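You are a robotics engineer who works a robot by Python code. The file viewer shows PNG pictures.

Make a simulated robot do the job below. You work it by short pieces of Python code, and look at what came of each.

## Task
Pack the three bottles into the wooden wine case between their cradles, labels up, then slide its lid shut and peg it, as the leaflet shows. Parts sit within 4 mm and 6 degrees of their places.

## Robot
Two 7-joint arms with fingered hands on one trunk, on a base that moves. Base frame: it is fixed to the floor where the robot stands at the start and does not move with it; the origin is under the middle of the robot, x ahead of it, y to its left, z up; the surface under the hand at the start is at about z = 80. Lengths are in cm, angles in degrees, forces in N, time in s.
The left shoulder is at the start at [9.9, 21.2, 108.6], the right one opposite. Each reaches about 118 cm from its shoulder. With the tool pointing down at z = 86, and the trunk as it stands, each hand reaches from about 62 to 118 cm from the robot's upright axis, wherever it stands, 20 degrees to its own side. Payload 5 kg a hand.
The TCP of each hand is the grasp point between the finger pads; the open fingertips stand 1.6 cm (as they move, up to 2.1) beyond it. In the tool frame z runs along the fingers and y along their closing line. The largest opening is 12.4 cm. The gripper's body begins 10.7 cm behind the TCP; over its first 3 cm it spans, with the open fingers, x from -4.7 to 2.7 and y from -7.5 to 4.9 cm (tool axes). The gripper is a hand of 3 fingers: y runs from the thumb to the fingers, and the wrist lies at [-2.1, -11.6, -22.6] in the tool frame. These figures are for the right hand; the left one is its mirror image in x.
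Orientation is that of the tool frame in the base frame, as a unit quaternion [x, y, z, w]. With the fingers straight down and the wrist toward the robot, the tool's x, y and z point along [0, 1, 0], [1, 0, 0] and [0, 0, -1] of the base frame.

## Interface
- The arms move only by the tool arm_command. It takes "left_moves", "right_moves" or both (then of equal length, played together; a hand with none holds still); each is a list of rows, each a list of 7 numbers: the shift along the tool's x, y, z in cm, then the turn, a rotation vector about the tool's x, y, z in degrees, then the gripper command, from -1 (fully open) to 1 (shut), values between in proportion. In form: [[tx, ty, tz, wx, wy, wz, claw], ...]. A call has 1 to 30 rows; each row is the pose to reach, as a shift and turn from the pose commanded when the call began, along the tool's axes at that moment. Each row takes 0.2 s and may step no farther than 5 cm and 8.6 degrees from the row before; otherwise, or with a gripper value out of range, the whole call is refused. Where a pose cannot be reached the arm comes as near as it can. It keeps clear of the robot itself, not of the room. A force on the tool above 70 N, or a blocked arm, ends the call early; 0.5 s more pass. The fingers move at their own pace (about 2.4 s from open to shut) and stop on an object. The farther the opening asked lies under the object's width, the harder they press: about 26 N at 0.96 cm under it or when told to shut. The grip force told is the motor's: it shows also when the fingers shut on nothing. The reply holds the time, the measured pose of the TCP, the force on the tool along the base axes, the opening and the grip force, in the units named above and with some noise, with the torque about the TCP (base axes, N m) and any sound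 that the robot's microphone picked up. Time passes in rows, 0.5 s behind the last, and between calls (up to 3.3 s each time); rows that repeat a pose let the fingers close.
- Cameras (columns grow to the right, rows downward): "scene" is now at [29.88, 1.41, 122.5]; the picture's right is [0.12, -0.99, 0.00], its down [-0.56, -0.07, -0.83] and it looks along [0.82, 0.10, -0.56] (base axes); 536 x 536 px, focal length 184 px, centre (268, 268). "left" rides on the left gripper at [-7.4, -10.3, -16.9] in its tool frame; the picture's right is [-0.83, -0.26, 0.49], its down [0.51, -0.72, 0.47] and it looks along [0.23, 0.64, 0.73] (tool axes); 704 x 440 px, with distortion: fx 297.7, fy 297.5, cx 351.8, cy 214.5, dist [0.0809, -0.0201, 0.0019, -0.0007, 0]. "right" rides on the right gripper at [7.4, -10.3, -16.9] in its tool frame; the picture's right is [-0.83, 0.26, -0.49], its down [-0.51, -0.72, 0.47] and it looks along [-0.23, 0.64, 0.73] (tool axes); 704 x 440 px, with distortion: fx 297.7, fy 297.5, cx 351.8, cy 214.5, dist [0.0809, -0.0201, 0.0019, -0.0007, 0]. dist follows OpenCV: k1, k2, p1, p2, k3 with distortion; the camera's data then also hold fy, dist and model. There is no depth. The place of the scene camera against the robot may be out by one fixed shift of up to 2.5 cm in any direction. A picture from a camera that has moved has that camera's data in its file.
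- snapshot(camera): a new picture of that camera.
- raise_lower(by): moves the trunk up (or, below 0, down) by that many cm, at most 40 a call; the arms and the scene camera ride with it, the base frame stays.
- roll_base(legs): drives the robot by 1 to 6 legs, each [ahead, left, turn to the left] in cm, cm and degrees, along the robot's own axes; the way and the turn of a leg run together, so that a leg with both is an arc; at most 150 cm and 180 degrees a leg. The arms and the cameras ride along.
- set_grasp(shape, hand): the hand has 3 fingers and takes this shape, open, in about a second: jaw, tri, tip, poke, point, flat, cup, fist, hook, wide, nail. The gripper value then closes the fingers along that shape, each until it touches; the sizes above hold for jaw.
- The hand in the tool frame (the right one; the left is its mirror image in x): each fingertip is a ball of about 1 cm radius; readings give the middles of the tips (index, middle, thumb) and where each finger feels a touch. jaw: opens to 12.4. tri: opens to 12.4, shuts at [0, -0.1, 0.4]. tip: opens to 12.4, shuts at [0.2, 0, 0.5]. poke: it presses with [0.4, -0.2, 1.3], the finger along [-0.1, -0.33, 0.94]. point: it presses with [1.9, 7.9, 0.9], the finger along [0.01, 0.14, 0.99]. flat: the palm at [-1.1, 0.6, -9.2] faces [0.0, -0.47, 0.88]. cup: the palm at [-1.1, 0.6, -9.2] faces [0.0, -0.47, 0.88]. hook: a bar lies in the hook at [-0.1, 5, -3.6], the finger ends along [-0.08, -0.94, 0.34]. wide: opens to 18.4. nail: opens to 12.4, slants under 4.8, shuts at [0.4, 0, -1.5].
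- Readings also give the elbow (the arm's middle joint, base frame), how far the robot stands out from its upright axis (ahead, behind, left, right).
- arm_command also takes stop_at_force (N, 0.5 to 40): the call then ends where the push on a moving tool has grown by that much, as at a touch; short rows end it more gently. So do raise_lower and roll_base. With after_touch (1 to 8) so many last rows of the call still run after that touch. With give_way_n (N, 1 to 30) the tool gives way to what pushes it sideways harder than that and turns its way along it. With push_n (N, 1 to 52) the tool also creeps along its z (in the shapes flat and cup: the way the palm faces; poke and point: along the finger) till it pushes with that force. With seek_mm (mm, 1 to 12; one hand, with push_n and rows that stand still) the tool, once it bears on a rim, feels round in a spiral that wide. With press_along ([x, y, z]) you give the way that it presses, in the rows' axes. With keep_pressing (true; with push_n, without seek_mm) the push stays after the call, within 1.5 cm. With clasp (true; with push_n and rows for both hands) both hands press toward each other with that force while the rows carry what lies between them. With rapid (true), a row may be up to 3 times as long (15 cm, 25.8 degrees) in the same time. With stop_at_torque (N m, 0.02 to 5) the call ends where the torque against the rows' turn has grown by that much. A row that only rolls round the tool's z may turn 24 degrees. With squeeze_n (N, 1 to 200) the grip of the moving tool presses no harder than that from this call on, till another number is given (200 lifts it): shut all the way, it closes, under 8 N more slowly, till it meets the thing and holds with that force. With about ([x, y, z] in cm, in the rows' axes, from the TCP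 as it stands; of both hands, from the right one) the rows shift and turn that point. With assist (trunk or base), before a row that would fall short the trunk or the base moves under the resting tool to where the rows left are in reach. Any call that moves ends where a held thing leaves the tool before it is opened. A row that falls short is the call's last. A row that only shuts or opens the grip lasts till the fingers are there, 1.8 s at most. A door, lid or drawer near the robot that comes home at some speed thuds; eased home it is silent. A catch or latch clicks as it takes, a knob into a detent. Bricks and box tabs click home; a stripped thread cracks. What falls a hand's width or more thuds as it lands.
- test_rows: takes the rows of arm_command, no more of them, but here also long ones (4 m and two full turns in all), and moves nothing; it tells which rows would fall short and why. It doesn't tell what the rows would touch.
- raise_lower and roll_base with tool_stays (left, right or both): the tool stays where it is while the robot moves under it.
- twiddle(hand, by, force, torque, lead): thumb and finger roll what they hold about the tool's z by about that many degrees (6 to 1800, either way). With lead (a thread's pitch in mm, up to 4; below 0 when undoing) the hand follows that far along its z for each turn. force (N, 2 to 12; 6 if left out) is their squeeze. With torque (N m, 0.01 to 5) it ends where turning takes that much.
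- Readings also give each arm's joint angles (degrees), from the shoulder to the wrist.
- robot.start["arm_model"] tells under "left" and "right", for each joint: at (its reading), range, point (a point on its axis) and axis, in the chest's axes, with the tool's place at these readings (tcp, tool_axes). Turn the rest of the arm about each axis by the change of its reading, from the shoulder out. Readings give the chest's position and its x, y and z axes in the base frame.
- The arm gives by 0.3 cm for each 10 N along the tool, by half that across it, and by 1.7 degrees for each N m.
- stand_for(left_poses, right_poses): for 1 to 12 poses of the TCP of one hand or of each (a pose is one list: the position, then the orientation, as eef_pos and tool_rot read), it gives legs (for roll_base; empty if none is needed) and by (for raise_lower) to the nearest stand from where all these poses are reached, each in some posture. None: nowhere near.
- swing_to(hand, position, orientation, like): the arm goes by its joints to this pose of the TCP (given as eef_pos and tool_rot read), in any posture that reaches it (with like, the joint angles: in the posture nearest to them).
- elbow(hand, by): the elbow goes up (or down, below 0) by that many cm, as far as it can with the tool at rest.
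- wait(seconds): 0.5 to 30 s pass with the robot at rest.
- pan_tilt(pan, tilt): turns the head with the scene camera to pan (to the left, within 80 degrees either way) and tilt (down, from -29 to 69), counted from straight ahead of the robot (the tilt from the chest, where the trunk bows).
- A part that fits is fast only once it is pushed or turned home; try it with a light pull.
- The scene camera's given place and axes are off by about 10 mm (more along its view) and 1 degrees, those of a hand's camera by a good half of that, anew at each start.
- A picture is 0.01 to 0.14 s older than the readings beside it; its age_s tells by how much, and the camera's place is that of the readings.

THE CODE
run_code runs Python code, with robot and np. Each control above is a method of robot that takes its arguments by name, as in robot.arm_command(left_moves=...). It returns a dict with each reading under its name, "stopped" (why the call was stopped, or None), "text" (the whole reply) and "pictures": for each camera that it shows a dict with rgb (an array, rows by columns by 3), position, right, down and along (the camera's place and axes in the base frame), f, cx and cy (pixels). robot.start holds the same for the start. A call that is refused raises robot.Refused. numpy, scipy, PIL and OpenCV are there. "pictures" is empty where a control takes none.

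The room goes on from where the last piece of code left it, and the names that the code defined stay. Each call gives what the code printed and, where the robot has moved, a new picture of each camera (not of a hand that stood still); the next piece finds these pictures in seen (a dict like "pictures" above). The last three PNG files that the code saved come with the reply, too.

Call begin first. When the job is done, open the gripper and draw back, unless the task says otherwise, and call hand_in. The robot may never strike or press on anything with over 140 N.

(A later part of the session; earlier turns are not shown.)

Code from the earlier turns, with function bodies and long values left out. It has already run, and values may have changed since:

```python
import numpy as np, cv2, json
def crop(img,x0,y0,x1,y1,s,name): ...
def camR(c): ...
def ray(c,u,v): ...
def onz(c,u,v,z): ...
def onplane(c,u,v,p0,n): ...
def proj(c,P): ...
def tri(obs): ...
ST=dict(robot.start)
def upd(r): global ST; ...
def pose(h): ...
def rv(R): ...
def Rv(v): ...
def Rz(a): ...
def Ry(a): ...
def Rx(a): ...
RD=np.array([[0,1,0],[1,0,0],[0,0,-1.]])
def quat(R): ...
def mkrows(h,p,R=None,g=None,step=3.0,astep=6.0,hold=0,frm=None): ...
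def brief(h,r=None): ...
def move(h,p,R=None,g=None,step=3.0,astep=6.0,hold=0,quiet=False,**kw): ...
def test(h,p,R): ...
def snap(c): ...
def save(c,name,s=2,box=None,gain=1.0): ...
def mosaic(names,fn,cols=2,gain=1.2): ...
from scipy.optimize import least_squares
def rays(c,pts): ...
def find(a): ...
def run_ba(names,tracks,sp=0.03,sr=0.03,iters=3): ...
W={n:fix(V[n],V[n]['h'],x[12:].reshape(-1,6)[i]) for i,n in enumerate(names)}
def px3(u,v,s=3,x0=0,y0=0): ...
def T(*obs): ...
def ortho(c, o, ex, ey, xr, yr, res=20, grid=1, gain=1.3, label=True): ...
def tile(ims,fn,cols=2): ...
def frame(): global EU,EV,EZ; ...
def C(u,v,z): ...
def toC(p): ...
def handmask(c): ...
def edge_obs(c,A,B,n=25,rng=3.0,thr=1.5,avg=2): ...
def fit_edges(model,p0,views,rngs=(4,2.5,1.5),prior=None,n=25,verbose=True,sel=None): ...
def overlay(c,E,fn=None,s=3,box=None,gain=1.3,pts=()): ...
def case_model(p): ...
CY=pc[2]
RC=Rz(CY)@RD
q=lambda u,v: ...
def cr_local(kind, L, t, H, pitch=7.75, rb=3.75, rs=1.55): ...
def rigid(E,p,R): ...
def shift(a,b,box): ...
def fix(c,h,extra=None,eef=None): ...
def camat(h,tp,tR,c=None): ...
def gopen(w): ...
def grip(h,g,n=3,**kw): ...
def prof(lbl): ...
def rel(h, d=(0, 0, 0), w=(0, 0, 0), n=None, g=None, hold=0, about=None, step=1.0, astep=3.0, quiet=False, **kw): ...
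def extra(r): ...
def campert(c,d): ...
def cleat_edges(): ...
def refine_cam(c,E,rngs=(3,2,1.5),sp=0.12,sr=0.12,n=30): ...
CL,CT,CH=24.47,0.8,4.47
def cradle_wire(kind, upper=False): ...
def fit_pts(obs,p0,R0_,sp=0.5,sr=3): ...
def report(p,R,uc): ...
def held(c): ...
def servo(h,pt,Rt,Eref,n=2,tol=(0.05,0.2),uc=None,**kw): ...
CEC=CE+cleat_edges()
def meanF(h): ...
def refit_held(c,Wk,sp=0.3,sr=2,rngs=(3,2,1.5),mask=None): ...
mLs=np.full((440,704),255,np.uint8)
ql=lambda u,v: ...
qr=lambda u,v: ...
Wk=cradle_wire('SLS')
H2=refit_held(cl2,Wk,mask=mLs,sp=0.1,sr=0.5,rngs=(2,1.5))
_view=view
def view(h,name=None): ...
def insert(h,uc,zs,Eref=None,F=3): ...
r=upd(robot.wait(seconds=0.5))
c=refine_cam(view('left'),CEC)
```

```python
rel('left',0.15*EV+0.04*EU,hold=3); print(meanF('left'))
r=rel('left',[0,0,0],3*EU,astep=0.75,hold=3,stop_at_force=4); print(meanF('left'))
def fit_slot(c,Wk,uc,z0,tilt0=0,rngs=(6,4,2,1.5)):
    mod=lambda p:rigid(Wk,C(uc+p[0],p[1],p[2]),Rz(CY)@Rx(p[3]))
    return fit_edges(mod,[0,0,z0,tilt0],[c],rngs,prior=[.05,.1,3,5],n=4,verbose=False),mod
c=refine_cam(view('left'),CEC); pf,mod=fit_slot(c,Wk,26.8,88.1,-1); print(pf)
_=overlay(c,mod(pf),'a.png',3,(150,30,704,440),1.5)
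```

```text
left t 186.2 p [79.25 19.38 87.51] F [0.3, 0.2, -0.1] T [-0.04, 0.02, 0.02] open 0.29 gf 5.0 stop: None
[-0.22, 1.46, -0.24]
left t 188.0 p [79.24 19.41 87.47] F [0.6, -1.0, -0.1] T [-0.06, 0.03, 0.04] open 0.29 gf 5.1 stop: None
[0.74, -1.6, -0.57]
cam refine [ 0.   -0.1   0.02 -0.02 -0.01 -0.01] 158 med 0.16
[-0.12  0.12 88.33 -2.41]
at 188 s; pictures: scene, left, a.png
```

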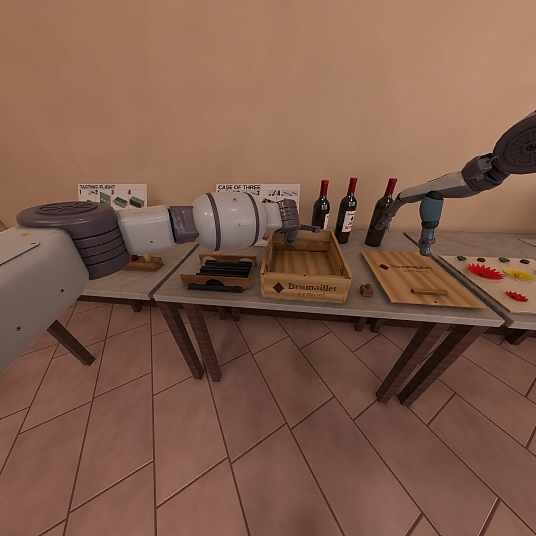

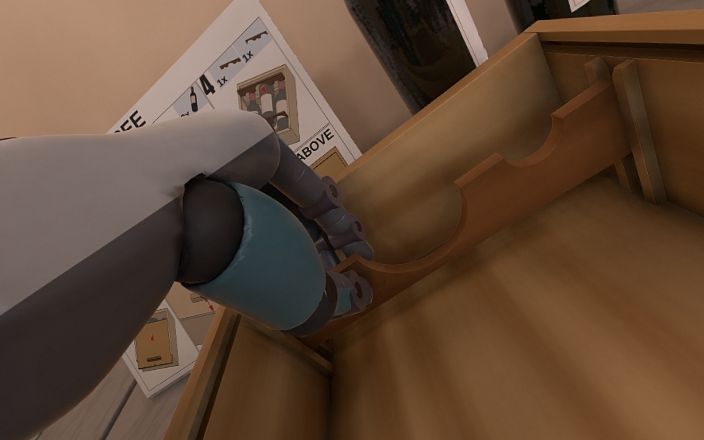

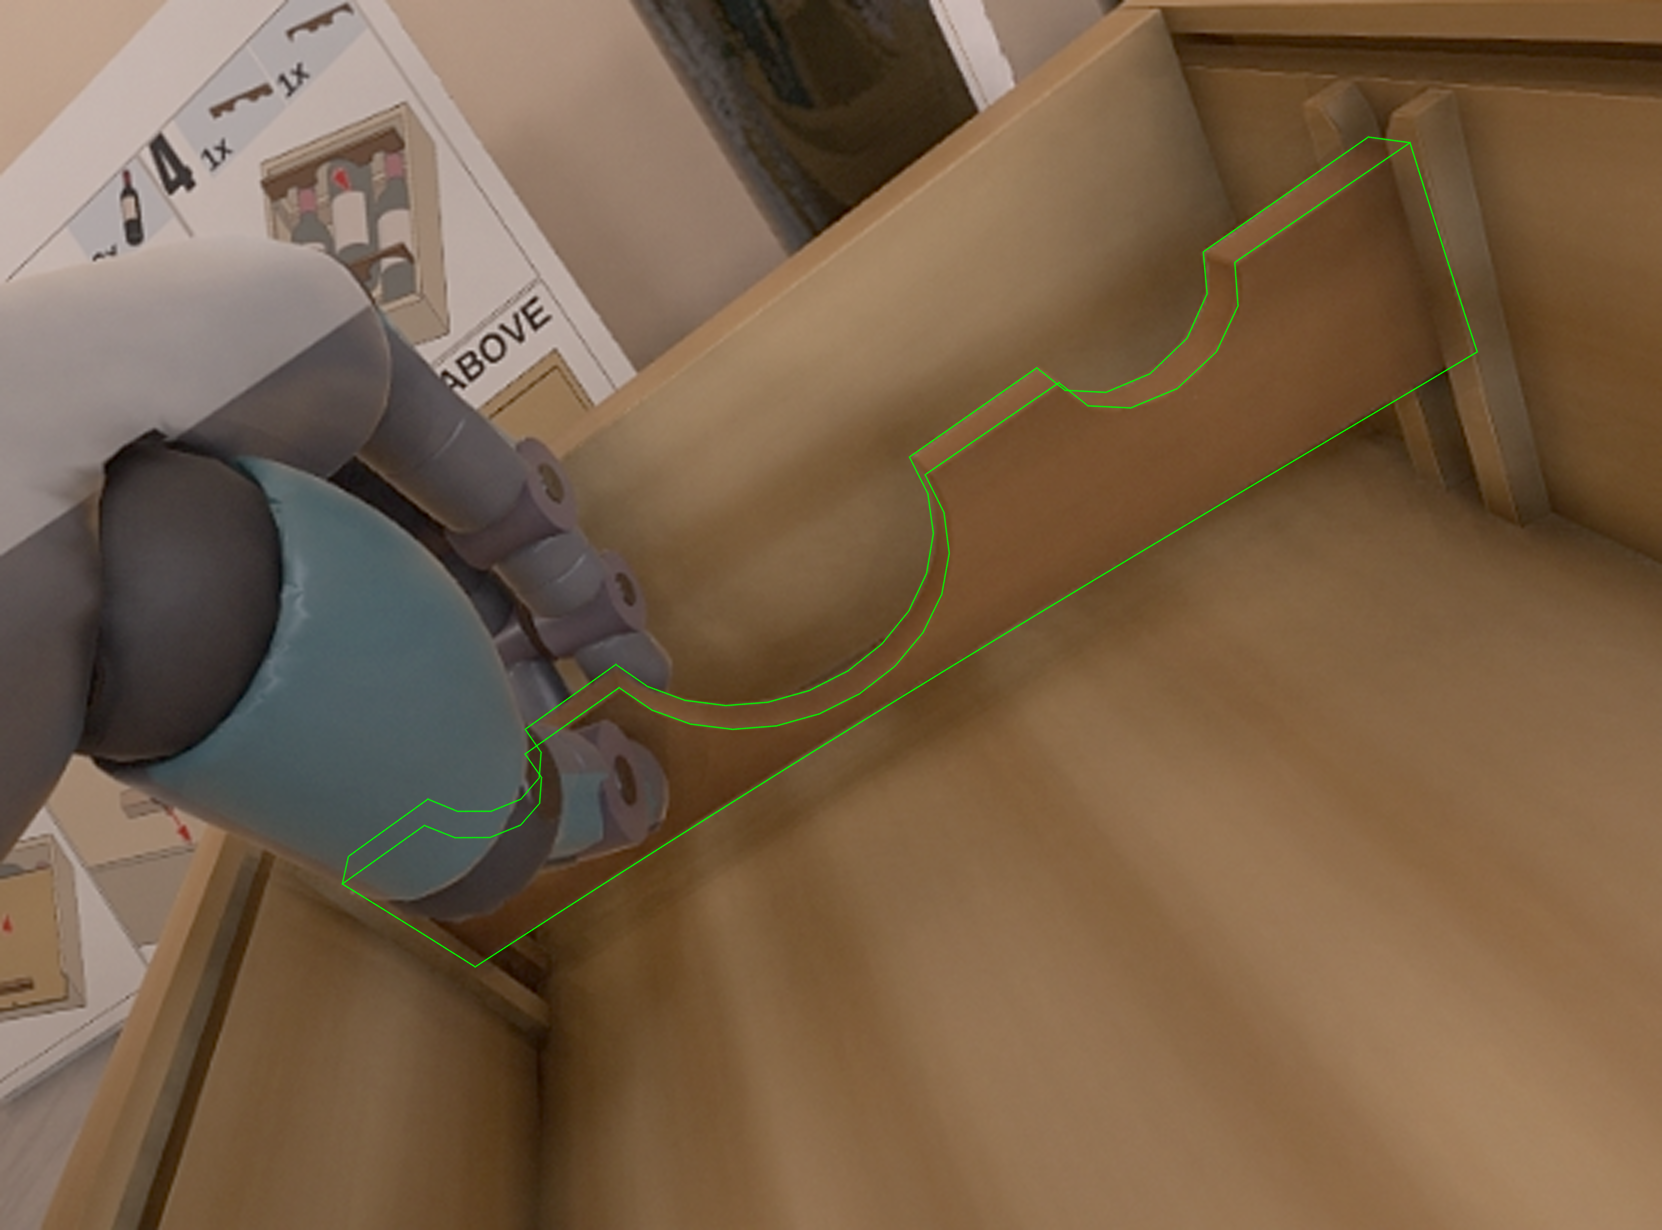

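```python
r=rel('left',[0,0,0.7],step=0.2,hold=3,stop_at_force=5); print(meanF('left'))
c=refine_cam(view('left'),CEC); pf,mod=fit_slot(c,Wk,26.8,88.7,-0.5); print(pf)
_=overlay(c,mod(pf),'a.png',3,(150,30,704,440),1.5)
```

```text
left t 189.6 p [79.31 19.34 88.2 ] F [-0.6, -0.5, -0.2] T [-0.03, 0.02, 0.01] open 0.3 gf 5.5 stop: None
[-0.99, -0.22, -0.38]
cam refine [ 0.05 -0.02  0.04  0.02 -0.04 -0.01] 179 med 0.16
[-0.19  0.07 88.91  0.29]
at 190 s; pictures: scene, left, a.png
```

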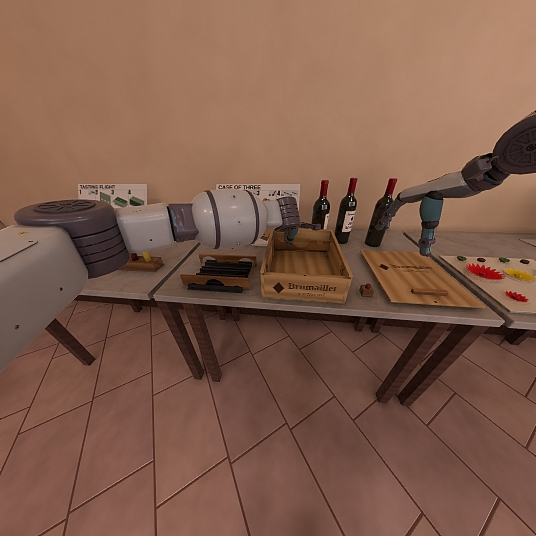

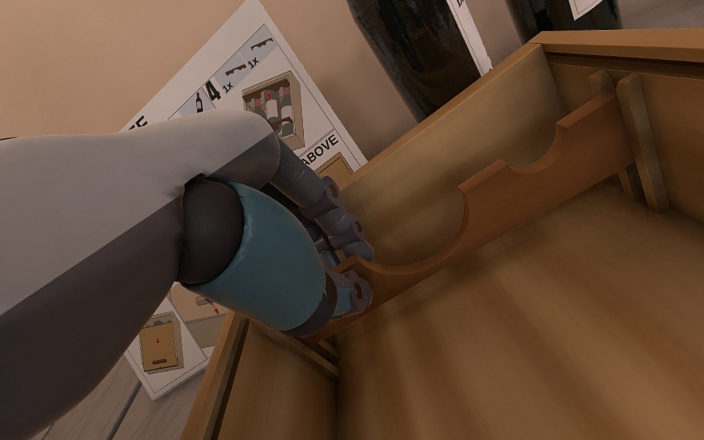

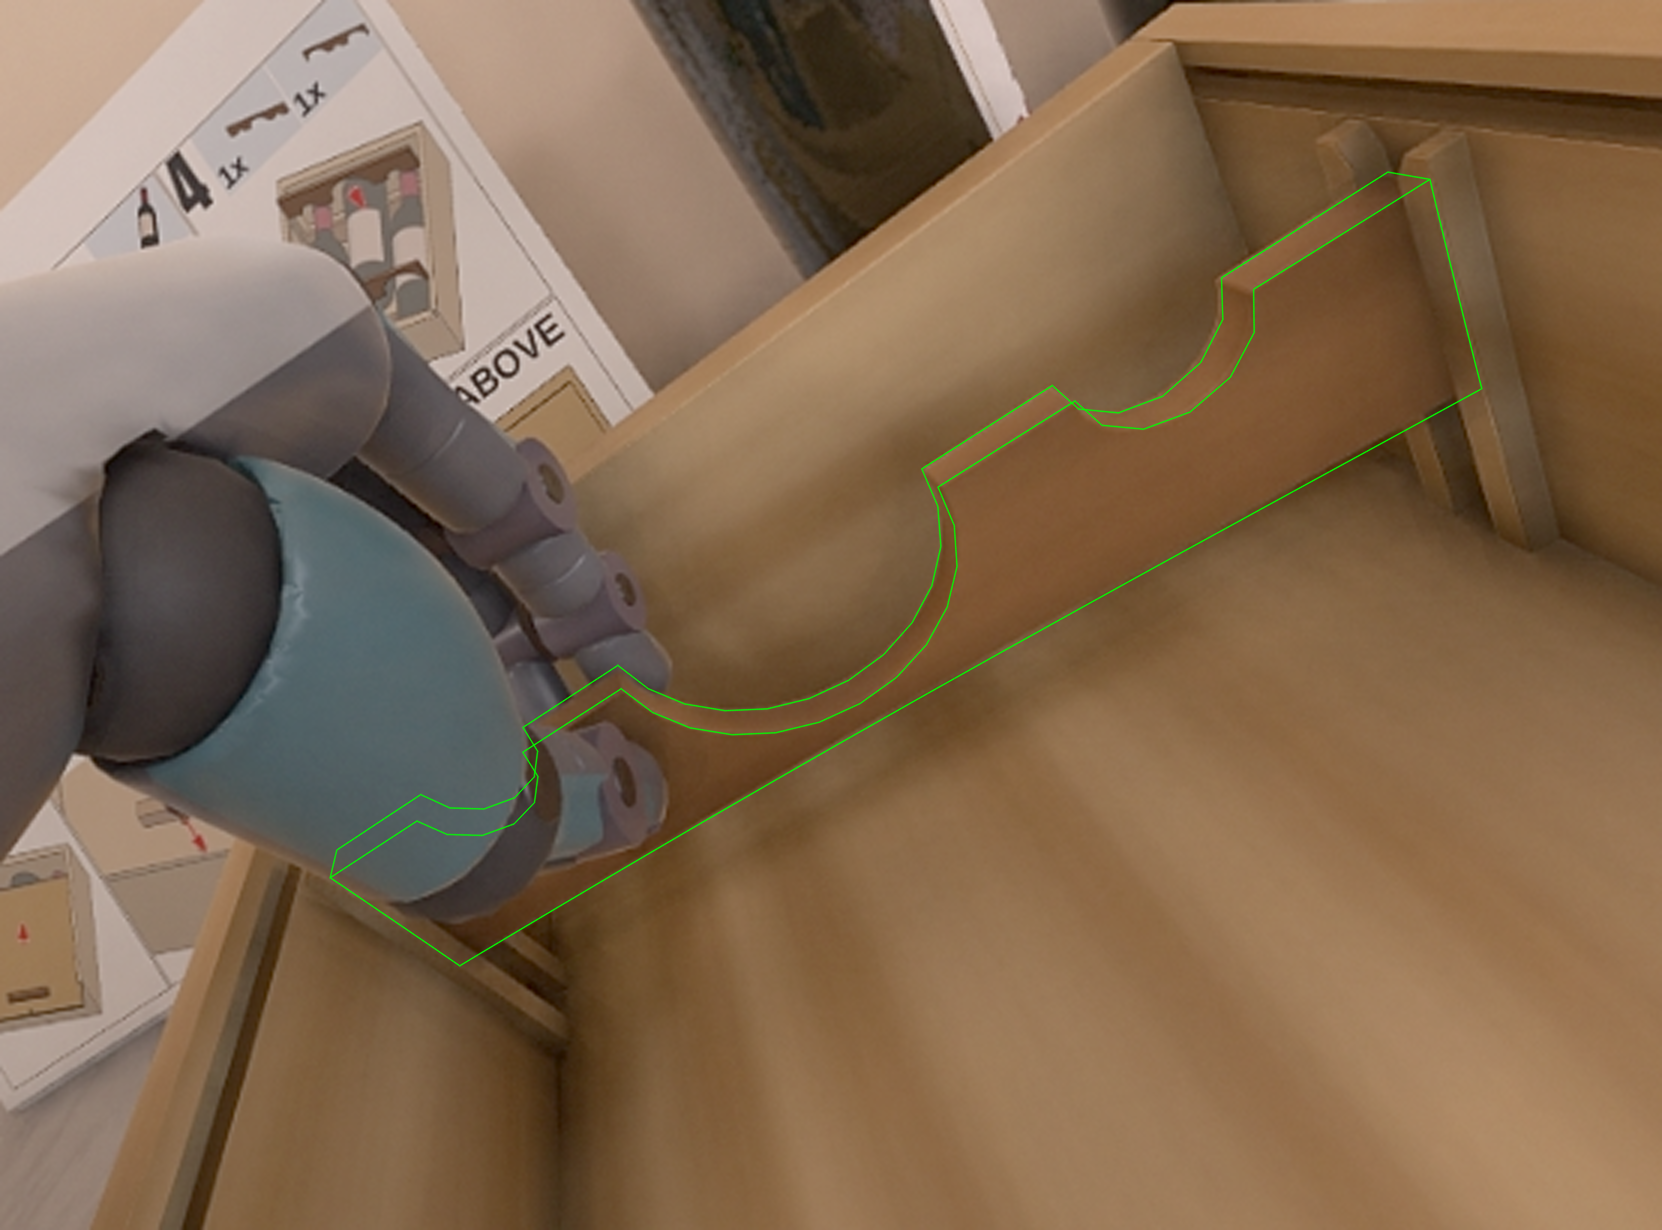

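```python
r=grip('left',gopen(1.6),5); brief('left',r); extra(r)
c=refine_cam(view('left'),CEC); pf,mod=fit_slot(c,Wk,26.8,85.3,0); print(pf)
_=overlay(c,mod(pf),'a.png',2.5,(150,30,704,440),1.5)
```

```text
left t 191.6 p [79.3  19.34 88.21] F [0.3, -0.6, -0.8] T [0.0, 0.0, 0.0] open 1.52 gf 0.1 stop: None
  | left_mean force: [-0.03, -0.12, 0.08]
  | left_fingertips: [[-1.24, 1.76, 0.49], [1.22, 1.75, 0.55], [0.08, -1.92, 0.41]]
  | right_mean force: [-0.01, -0.04, -0.03]
  | right_fingertips: [[0.88, 7.12, 0.45], [-1.61, 7.19, 0.5], [-0.07, -7.2, 0.2]]
cam refine [ 0.06 -0.01  0.05 -0.01 -0.   -0.01] 175 med 0.15
[ 0.2  -0.17 85.21  0.36]
at 192 s; pictures: scene, left, a.png
```

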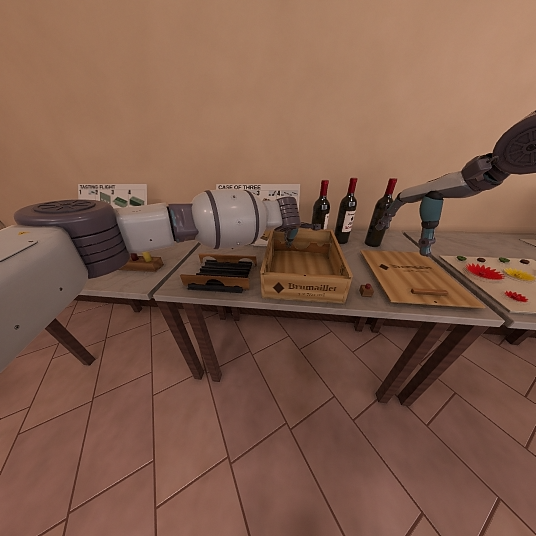

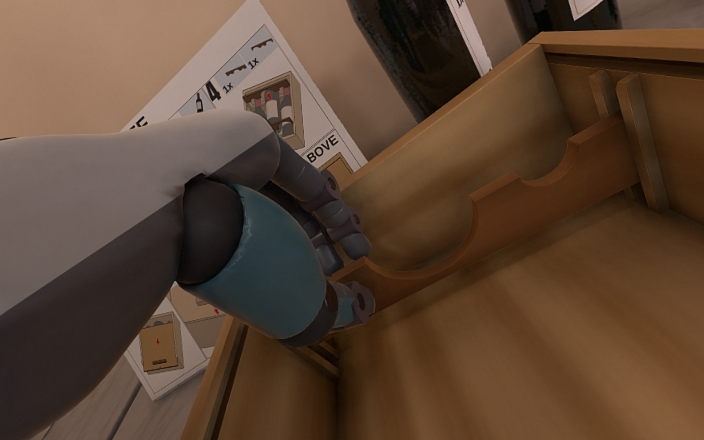

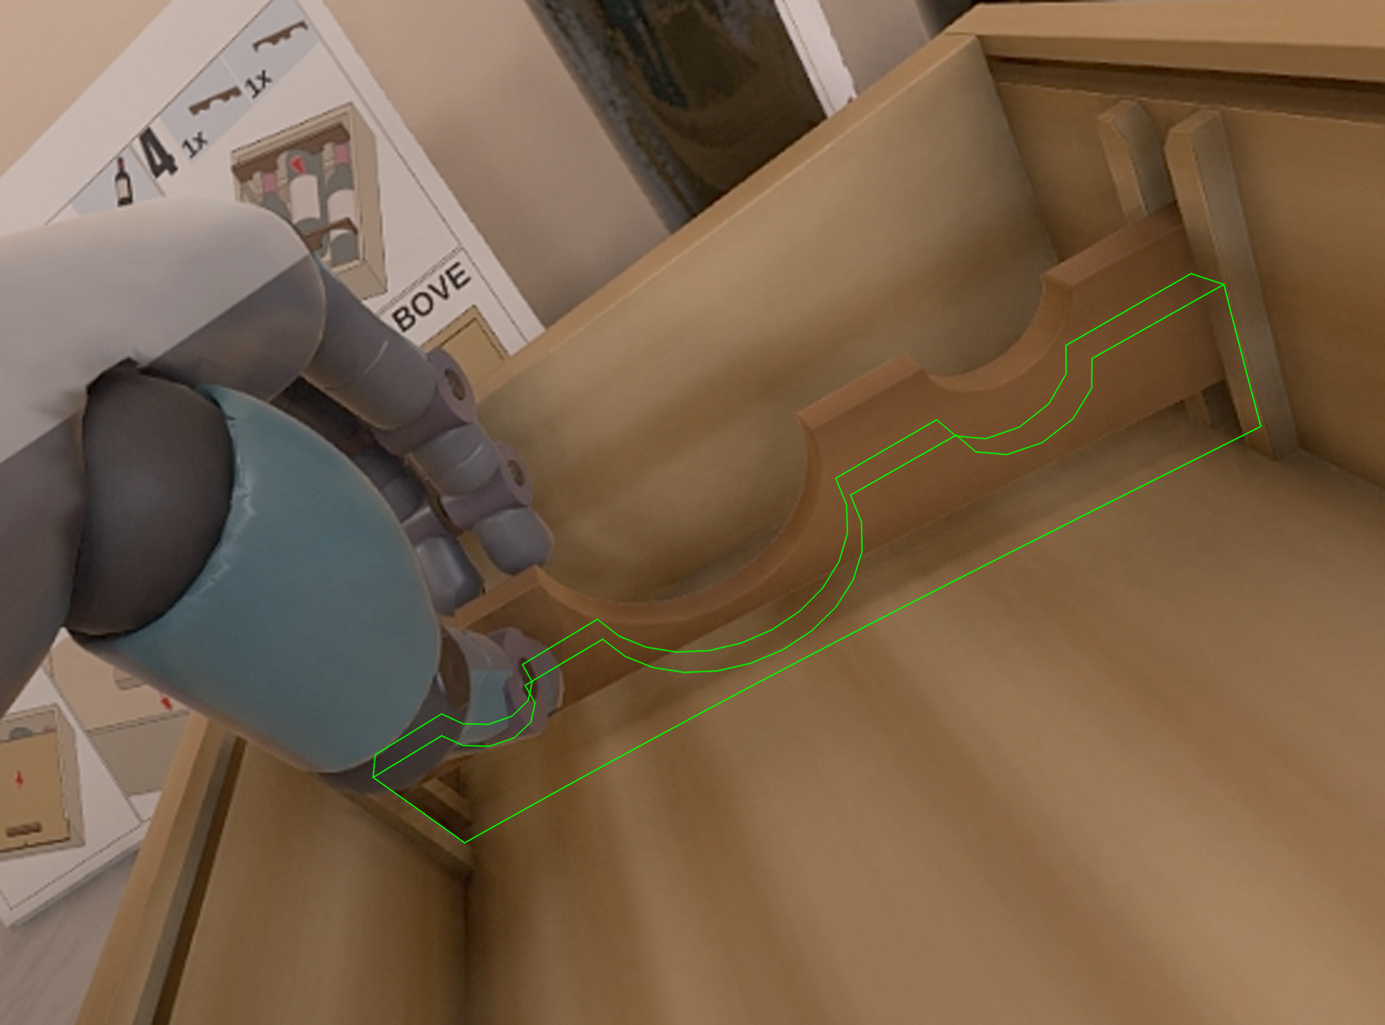

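```python
pf,mod=fit_slot(c,Wk,26.8,88.0,3.4); print(pf)
rel('left',[0,0,3.2],step=0.8)
grip('left',0.97,3)
p,R=pose('left'); th=p+R@np.array(ST['left_fingertips'][2]); print(toC(th))
rel('left',(26.8-toC(th)[0])*EU)
r=rel('left',[0,0,-2.6],step=0.2,hold=3,stop_at_force=4); print(meanF('left')); extra(r)
upd(robot.wait(seconds=0.5))
c=refine_cam(view('left'),CEC); pf,mod=fit_slot(c,Wk,26.8,85.3,0); print(pf)
_=overlay(c,mod(pf),'a.png',2.5,(150,30,704,440),1.5)
```

```text
[-0.07 -0.11 88.02  3.14]
left t 192.9 p [79.17 19.31 91.38] F [-0.5, 0.6, -0.2] T [0.0, 0.03, 0.01] open 1.51 gf 0.1 stop: None
[25.96  5.33 90.81]
left t 194.9 p [80.27 19.34 91.26] F [-0.8, 0.1, -0.1] T [0.02, 0.02, -0.02] open 0.01 gf 5.4 stop: None
left t 198.8 p [80.05 19.5  88.76] F [0.6, -0.1, -0.2] T [0.04, -0.01, 0.02] open 0.01 gf 4.7 stop: None
[0.27, 0.11, 0.12]
  | left_mean force: [0.27, 0.11, 0.12]
  | left_fingertips: [[-1.22, 0.73, 0.46], [1.23, 0.63, 0.52], [-0.01, -0.69, 0.31]]
  | right_mean force: [0.08, -0.17, -0.02]
  | right_fingertips: [[0.88, 7.12, 0.45], [-1.61, 7.19, 0.5], [-0.07, -7.2, 0.2]]
cam refine [-0.01 -0.04  0.04 -0.01  0.03 -0.06] 195 med 0.14
[-0.08  0.   85.1  -0.05]
at 200 s; pictures: scene, left, a.png
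```

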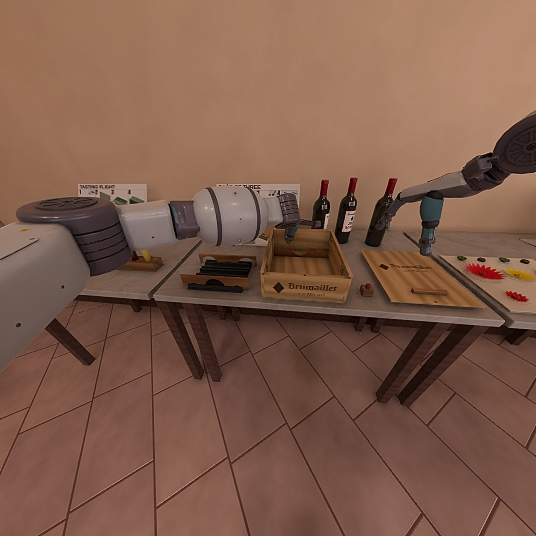

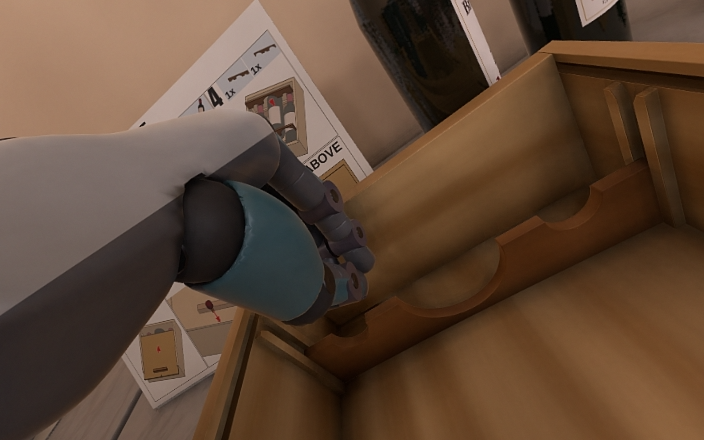

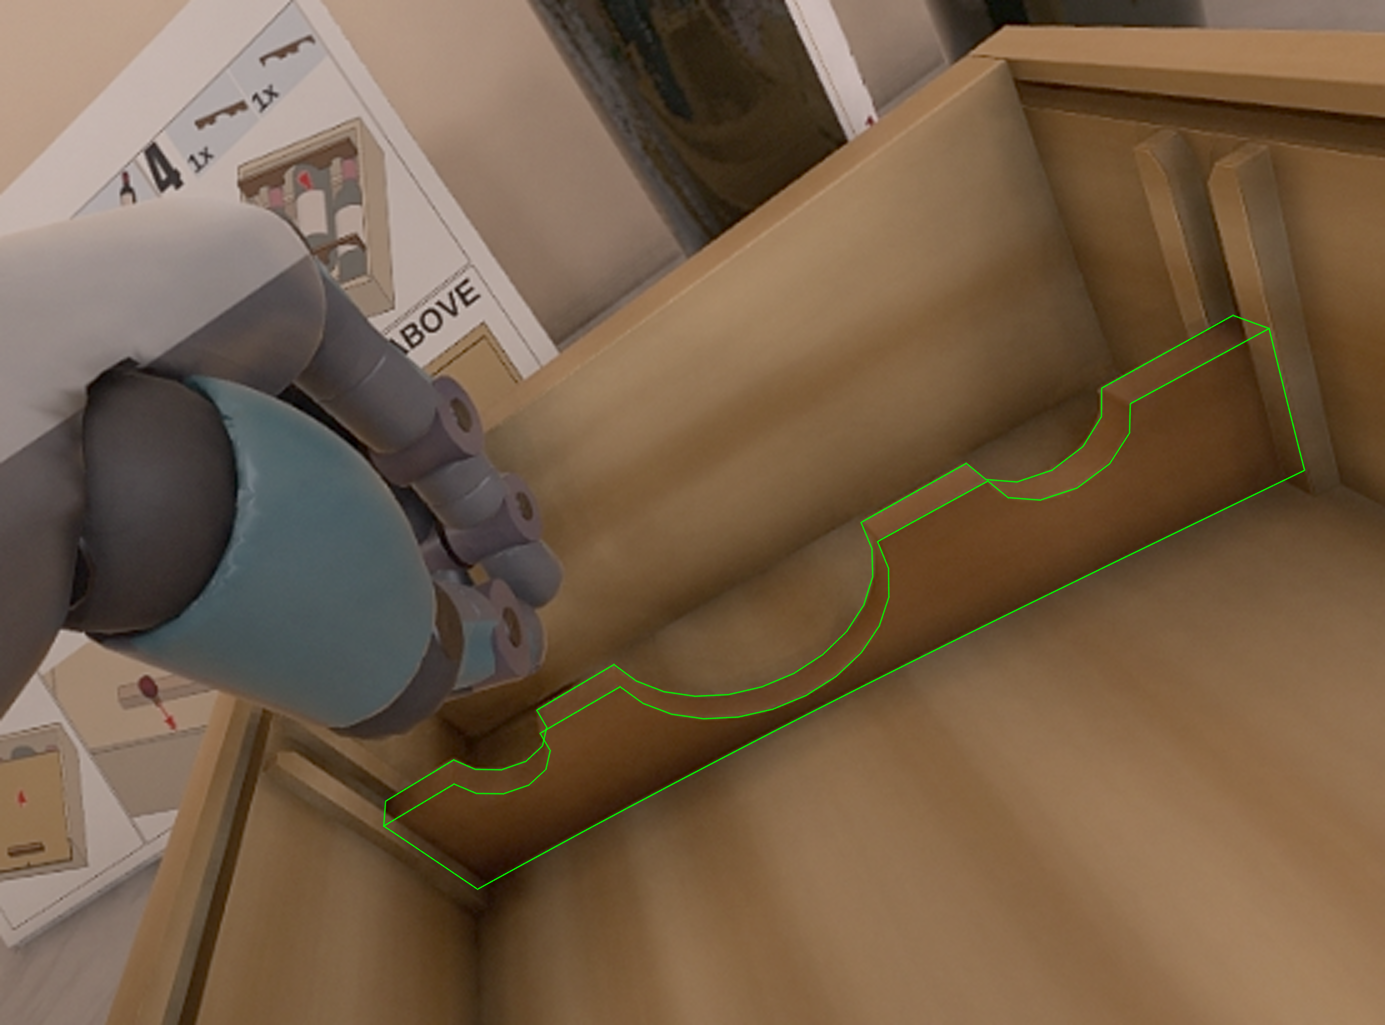

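```python
rel('left',[0,0,11],step=2)
move('left',C(8,22,108),RC,g=-1)
move('left',C(0,34,110),RC)
for i,(p,R) in enumerate([([68,-20,106],Rz(0)@Ry(-35)@RD),([72,-34,106],Rz(25)@Ry(-40)@RD),([70,-4,108],Rz(-25)@Ry(-35)@RD)]):
    t_=test('right',p,R)
    if not t_.startswith('every'): print(t_); continue
    move('right',p,R,hold=3); view('right','Rb%d'%i)
ims=[overlay(W['Rb%d'%i],[],None,2,(0,0,480,330)) for i in range(3)]
tile(ims,'a.png',2)
```

```text
left t 203.8 p [80.18 19.57 99.66] F [0.5, 0.3, -0.6] T [0.02, -0.03, -0.01] open 0.01 gf 4.8 stop: None
left t 206.4 p [ 58.27  32.83 107.98] F [0.2, -0.6, -0.6] T [0.0, -0.03, -0.01] open 12.01 gf 0.1 stop: None
   err [-0.1  -0.17 -0.02] [-0.15 -0.17 -0.29]
left t 208.4 p [ 48.42  43.67 109.97] F [-0.6, -0.3, 0.4] T [-0.04, -0.01, 0.02] open 12.01 gf 0.0 stop: None
   err [-0.22  0.02 -0.03] [0.   0.   0.35]
right t 210.7 p [ 67.99 -19.98 106.03] F [-0.1, 0.4, 0.5] T [-0.02, -0.02, -0.02] open 12.36 gf 0.0 stop: None
   err [-0.01  0.02  0.03] [ 0.1   0.18 -0.05]
right t 212.5 p [ 71.93 -33.94 106.09] F [0.4, -0.6, 0.0] T [0.0, -0.02, -0.02] open 12.36 gf 0.0 stop: None
   err [-0.07  0.06  0.09] [-0.07  0.02  0.  ]
right t 215.7 p [ 70.06  -3.92 107.88] F [0.2, 0.4, 0.3] T [0.0, -0.01, -0.02] open 12.36 gf 0.1 stop: None
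   err [ 0.06  0.08 -0.12] [-0.1  -0.14 -0.03]
at 216 s; pictures: scene, right, left, a.png
```

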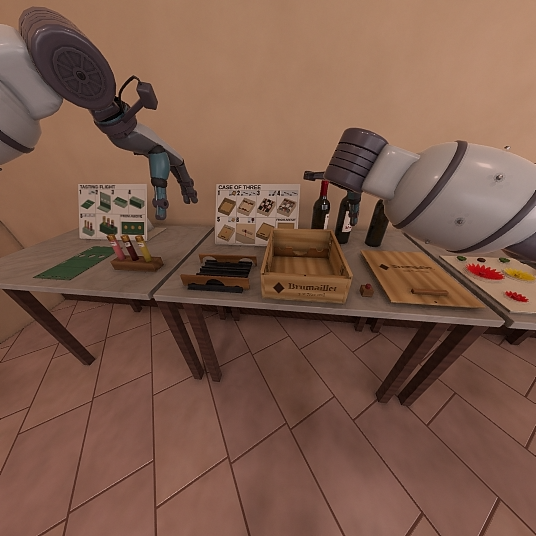

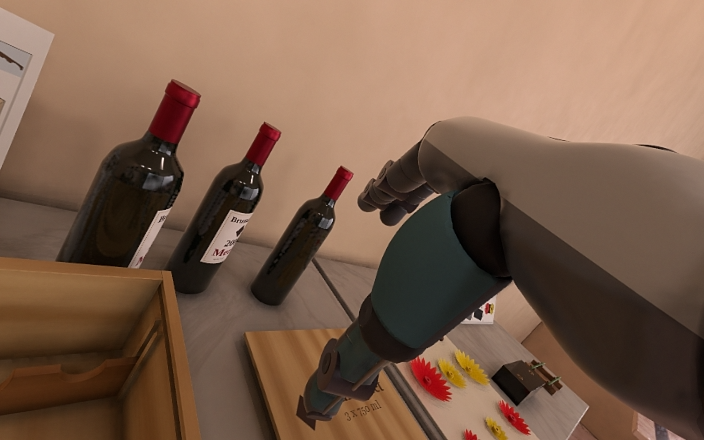

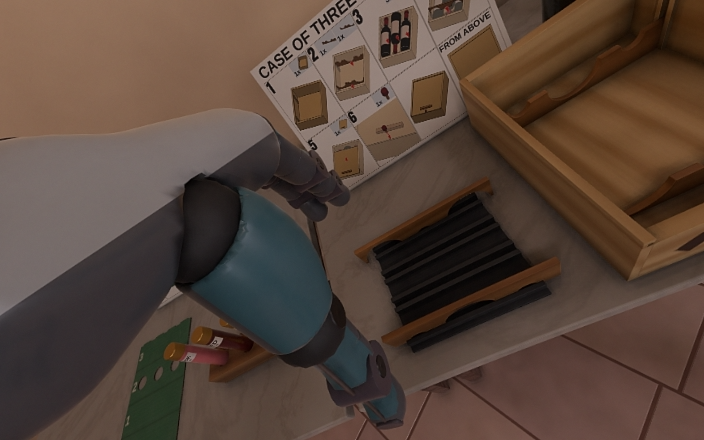

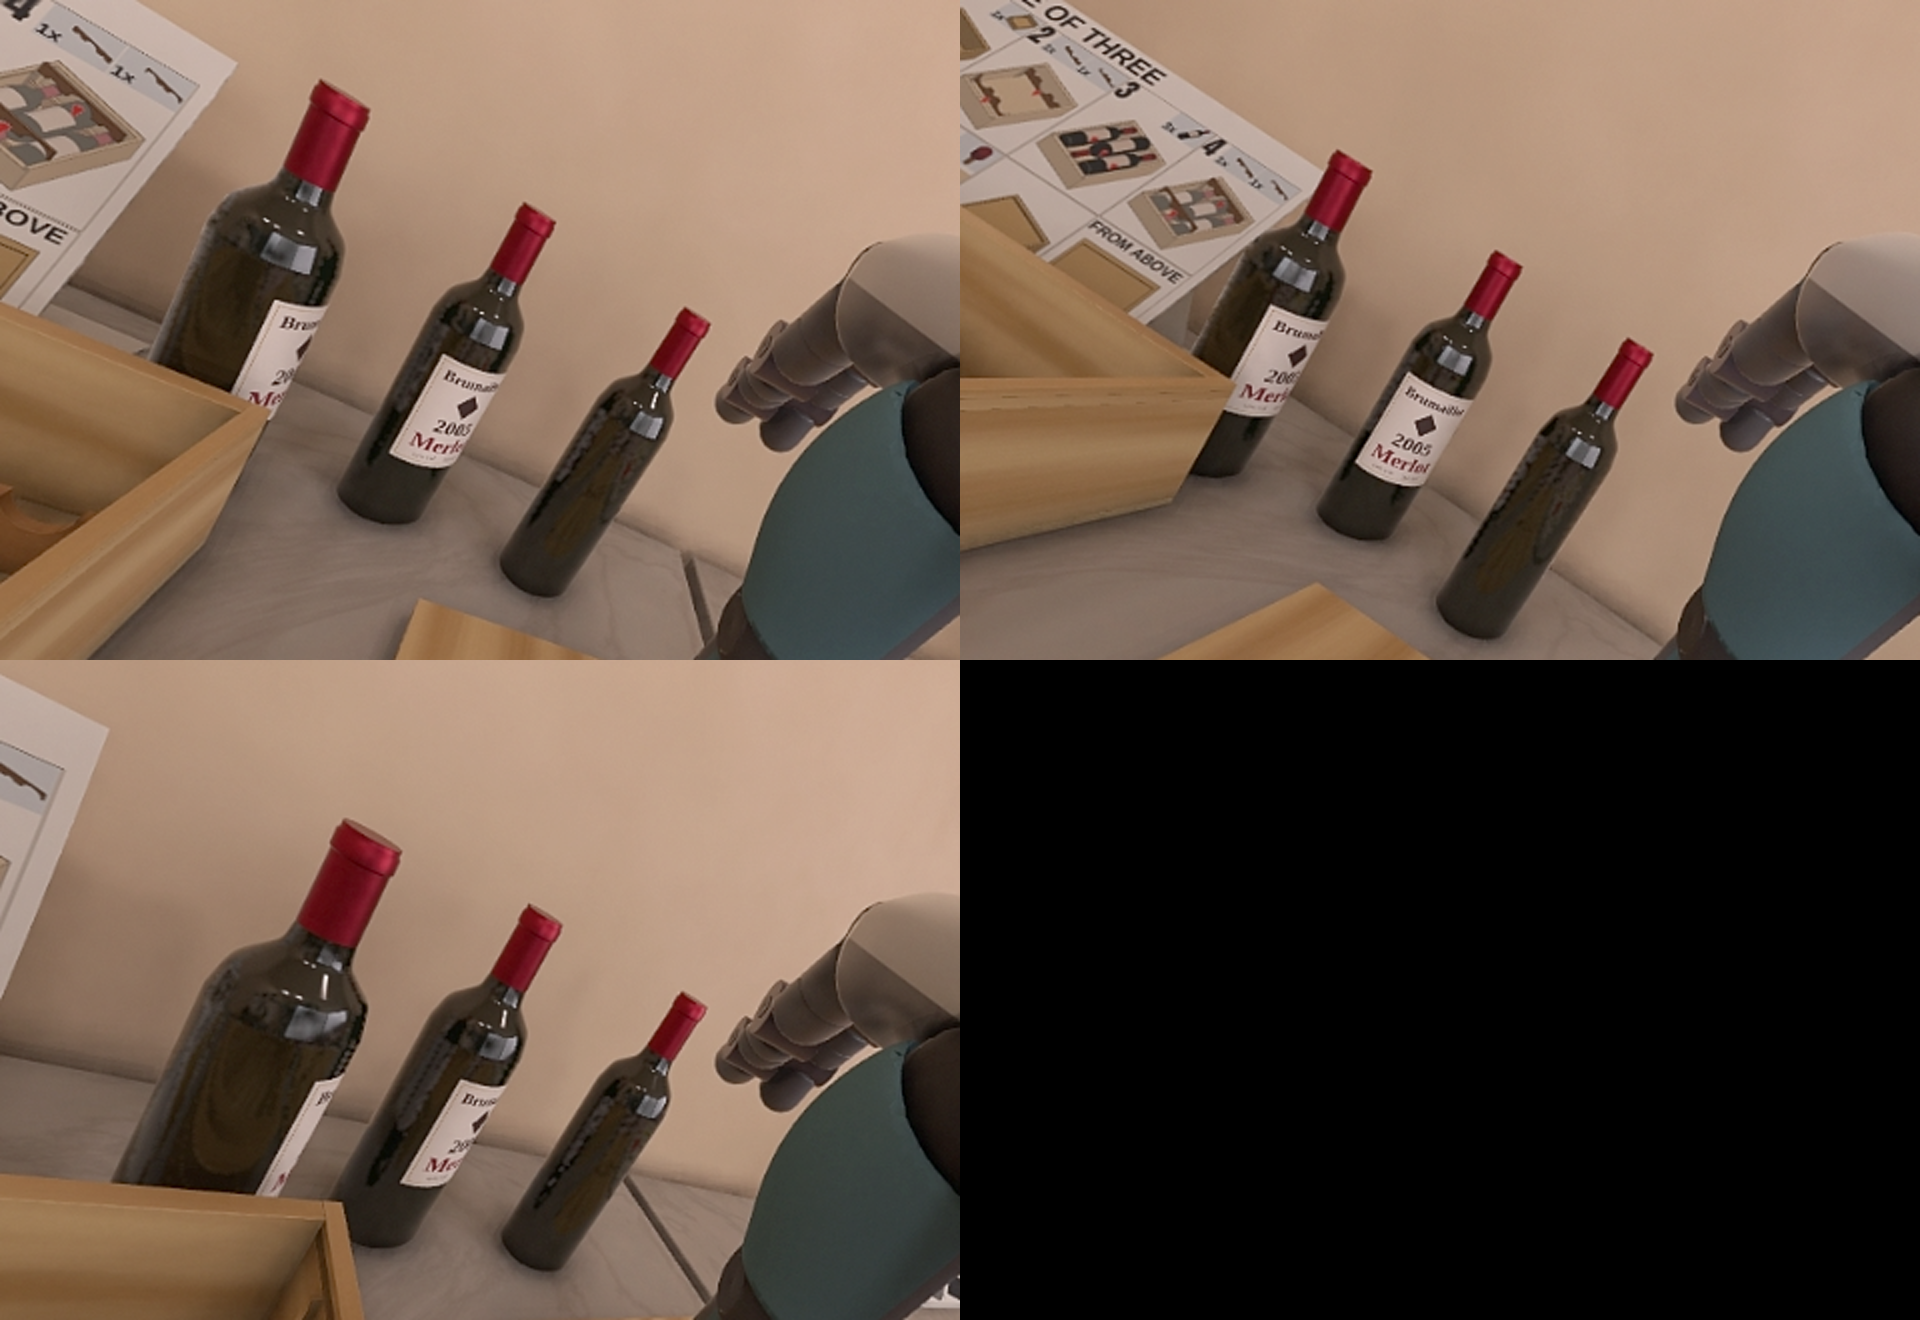

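```python
def sil(c,base,ax,s0,s1,r):
    out=[]; w=c['position']-base; w=w-(w@ax)*ax; D=np.linalg.norm(w); e1=w/D; e2=np.cross(ax,e1); ca=r/D; sa=np.sqrt(1-ca*ca)
    for s in(1,-1):
        o=r*(ca*e1+s*sa*e2); out.append((base+o+s0*ax,base+o+s1*ax))
    return out
def fit_multi(model,p0,views,rngs=(5,3,1.5),prior=None,n=14,thr=3):
    p=np.array(p0,float)
    for rng in rngs:
        obs=[]
        for c in views:
            for ei,(A,B) in enumerate(model(p,c)):
                o=edge_obs(c,A,B,n,rng,thr=thr)
                if len(o)>=3: obs.append((c,ei,np.array([a[0] for a in o]),np.array([a[1] for a in o]),np.array([a[2] for a in o])))
        def f(q):
            Ms={id(c):model(q,c) for c in views}
            r=[np.sum((proj(c,Ms[id(c)][ei][0]+(Ms[id(c)][ei][1]-Ms[id(c)][ei][0])*t[:,None])-uv)*nr,1) for c,ei,t,uv,nr in obs]
            e=np.concatenate(r); e=np.sign(e)*0.5*np.sqrt(np.log1p((e/0.5)**2))
            return np.r_[e/0.7,(q-np.array(p0))/np.array(prior)]
        res=least_squares(f,p); p=res.x
    print('fit',p,len(res.fun),np.median(np.abs(res.fun*0.7)).round(2)); return p
q2=lambda u,v,i:px3(u-960*(i%2),v-660*(i//2),2)
tops={'1':[(344,94),(1355,160),(373,836)],'2':[(541,213),(1509,259),(546,914)],'3':[(698,315),(1640,346),(695,999)]}
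BP={}
vs=[W['Rb%d'%i] for i in range(3)]
for k,o in tops.items():
    X,e=tri([(vs[i],*q2(*o[i],i)) for i in range(3)]); print(k,X,e)
    bm=lambda p,c:sil(c,np.array([p[0],p[1],80]),EZ,12 if k=='1' else 3,19,p[2])+sil(c,np.array([p[0],p[1],80]),EZ,24,28,p[3])
    BP[k]=fit_multi(bm,[X[0],X[1],3.7,1.45],vs,prior=[1,1,.3,.3]); print(toC([*BP[k][:2],0]))
def facing(c,b):
    w=c['position']-b; w[2]=0; w/=np.linalg.norm(w); return np.cross(EZ,w)
ims=[]
for k,i in (('1',2),('2',0),('3',1)):
    b=np.array([*BP[k][:2],80]); ims.append(ortho(vs[i],b,facing(vs[i],b),EZ,(-6,6),(-2,32),36))
tile(ims,'a.png',3)
def unwrap(c,base,ax,e0,R=3.68,sr=(3,20),res=3,a0=0,span=100):
    e1=np.cross(ax,e0); A=np.radians(np.arange(a0-span,a0+span,1/res)); ss=np.arange(sr[1],sr[0],-R*np.radians(1/res))
    Ag,Sg=np.meshgrid(A,ss); N=np.cos(Ag).reshape(-1,1)*e0+np.sin(Ag).reshape(-1,1)*e1
    Pw=base+Sg.reshape(-1,1)*ax+R*N; uv=proj(c,Pw).astype(np.float32); uv[np.sum((c['position']-Pw)*N,1)<0]=-50
    im=np.ascontiguousarray(cv2.remap(c['rgb'],uv[:,0].reshape(Ag.shape),uv[:,1].reshape(Ag.shape),cv2.INTER_CUBIC))
    im=(255*(im/255.)**(1/1.3)).astype(np.uint8)
    for a in range(int(np.ceil((a0-span)/10))*10,a0+span,10):
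        u=int((a-a0+span)*res); 
        for v in range(0,im.shape[0],40): cv2.line(im,(u,v),(u,v+4),(0,255,255),1)
        if a%20==0: cv2.putText(im,str(a),(u-12,14),0,0.4,(255,255,0),1)
    return im
tile([unwrap(vs[i],np.array([*BP[k][:2],80]),EZ,np.array([1.,0,0]),a0=230) for k,i in(('1',1),('2',0),('2',1))],'b.png',3)
```

```text
1 [ 94.72   7.75 109.75] [[0.8, -0.1], [-0.2, -0.1], [-0.5, 0.3]]
fit [94.71  7.73  3.66  1.42] 156 0.2
[40.08 -8.49  0.  ]
2 [102.01  -4.15 109.73] [[-0.0, -0.4], [0.4, -0.2], [-0.3, 0.8]]
fit [101.92  -4.09   3.61   1.41] 166 0.11
[ 45.41 -21.27   0.  ]
3 [101.94 -19.25 109.76] [[0.1, -0.1], [0.3, -0.4], [-0.3, 0.5]]
fit [102.   -19.22   3.6    1.41] 172 0.08
[ 43.2  -36.24   0.  ]
at 216 s; pictures: a.png, b.png
```

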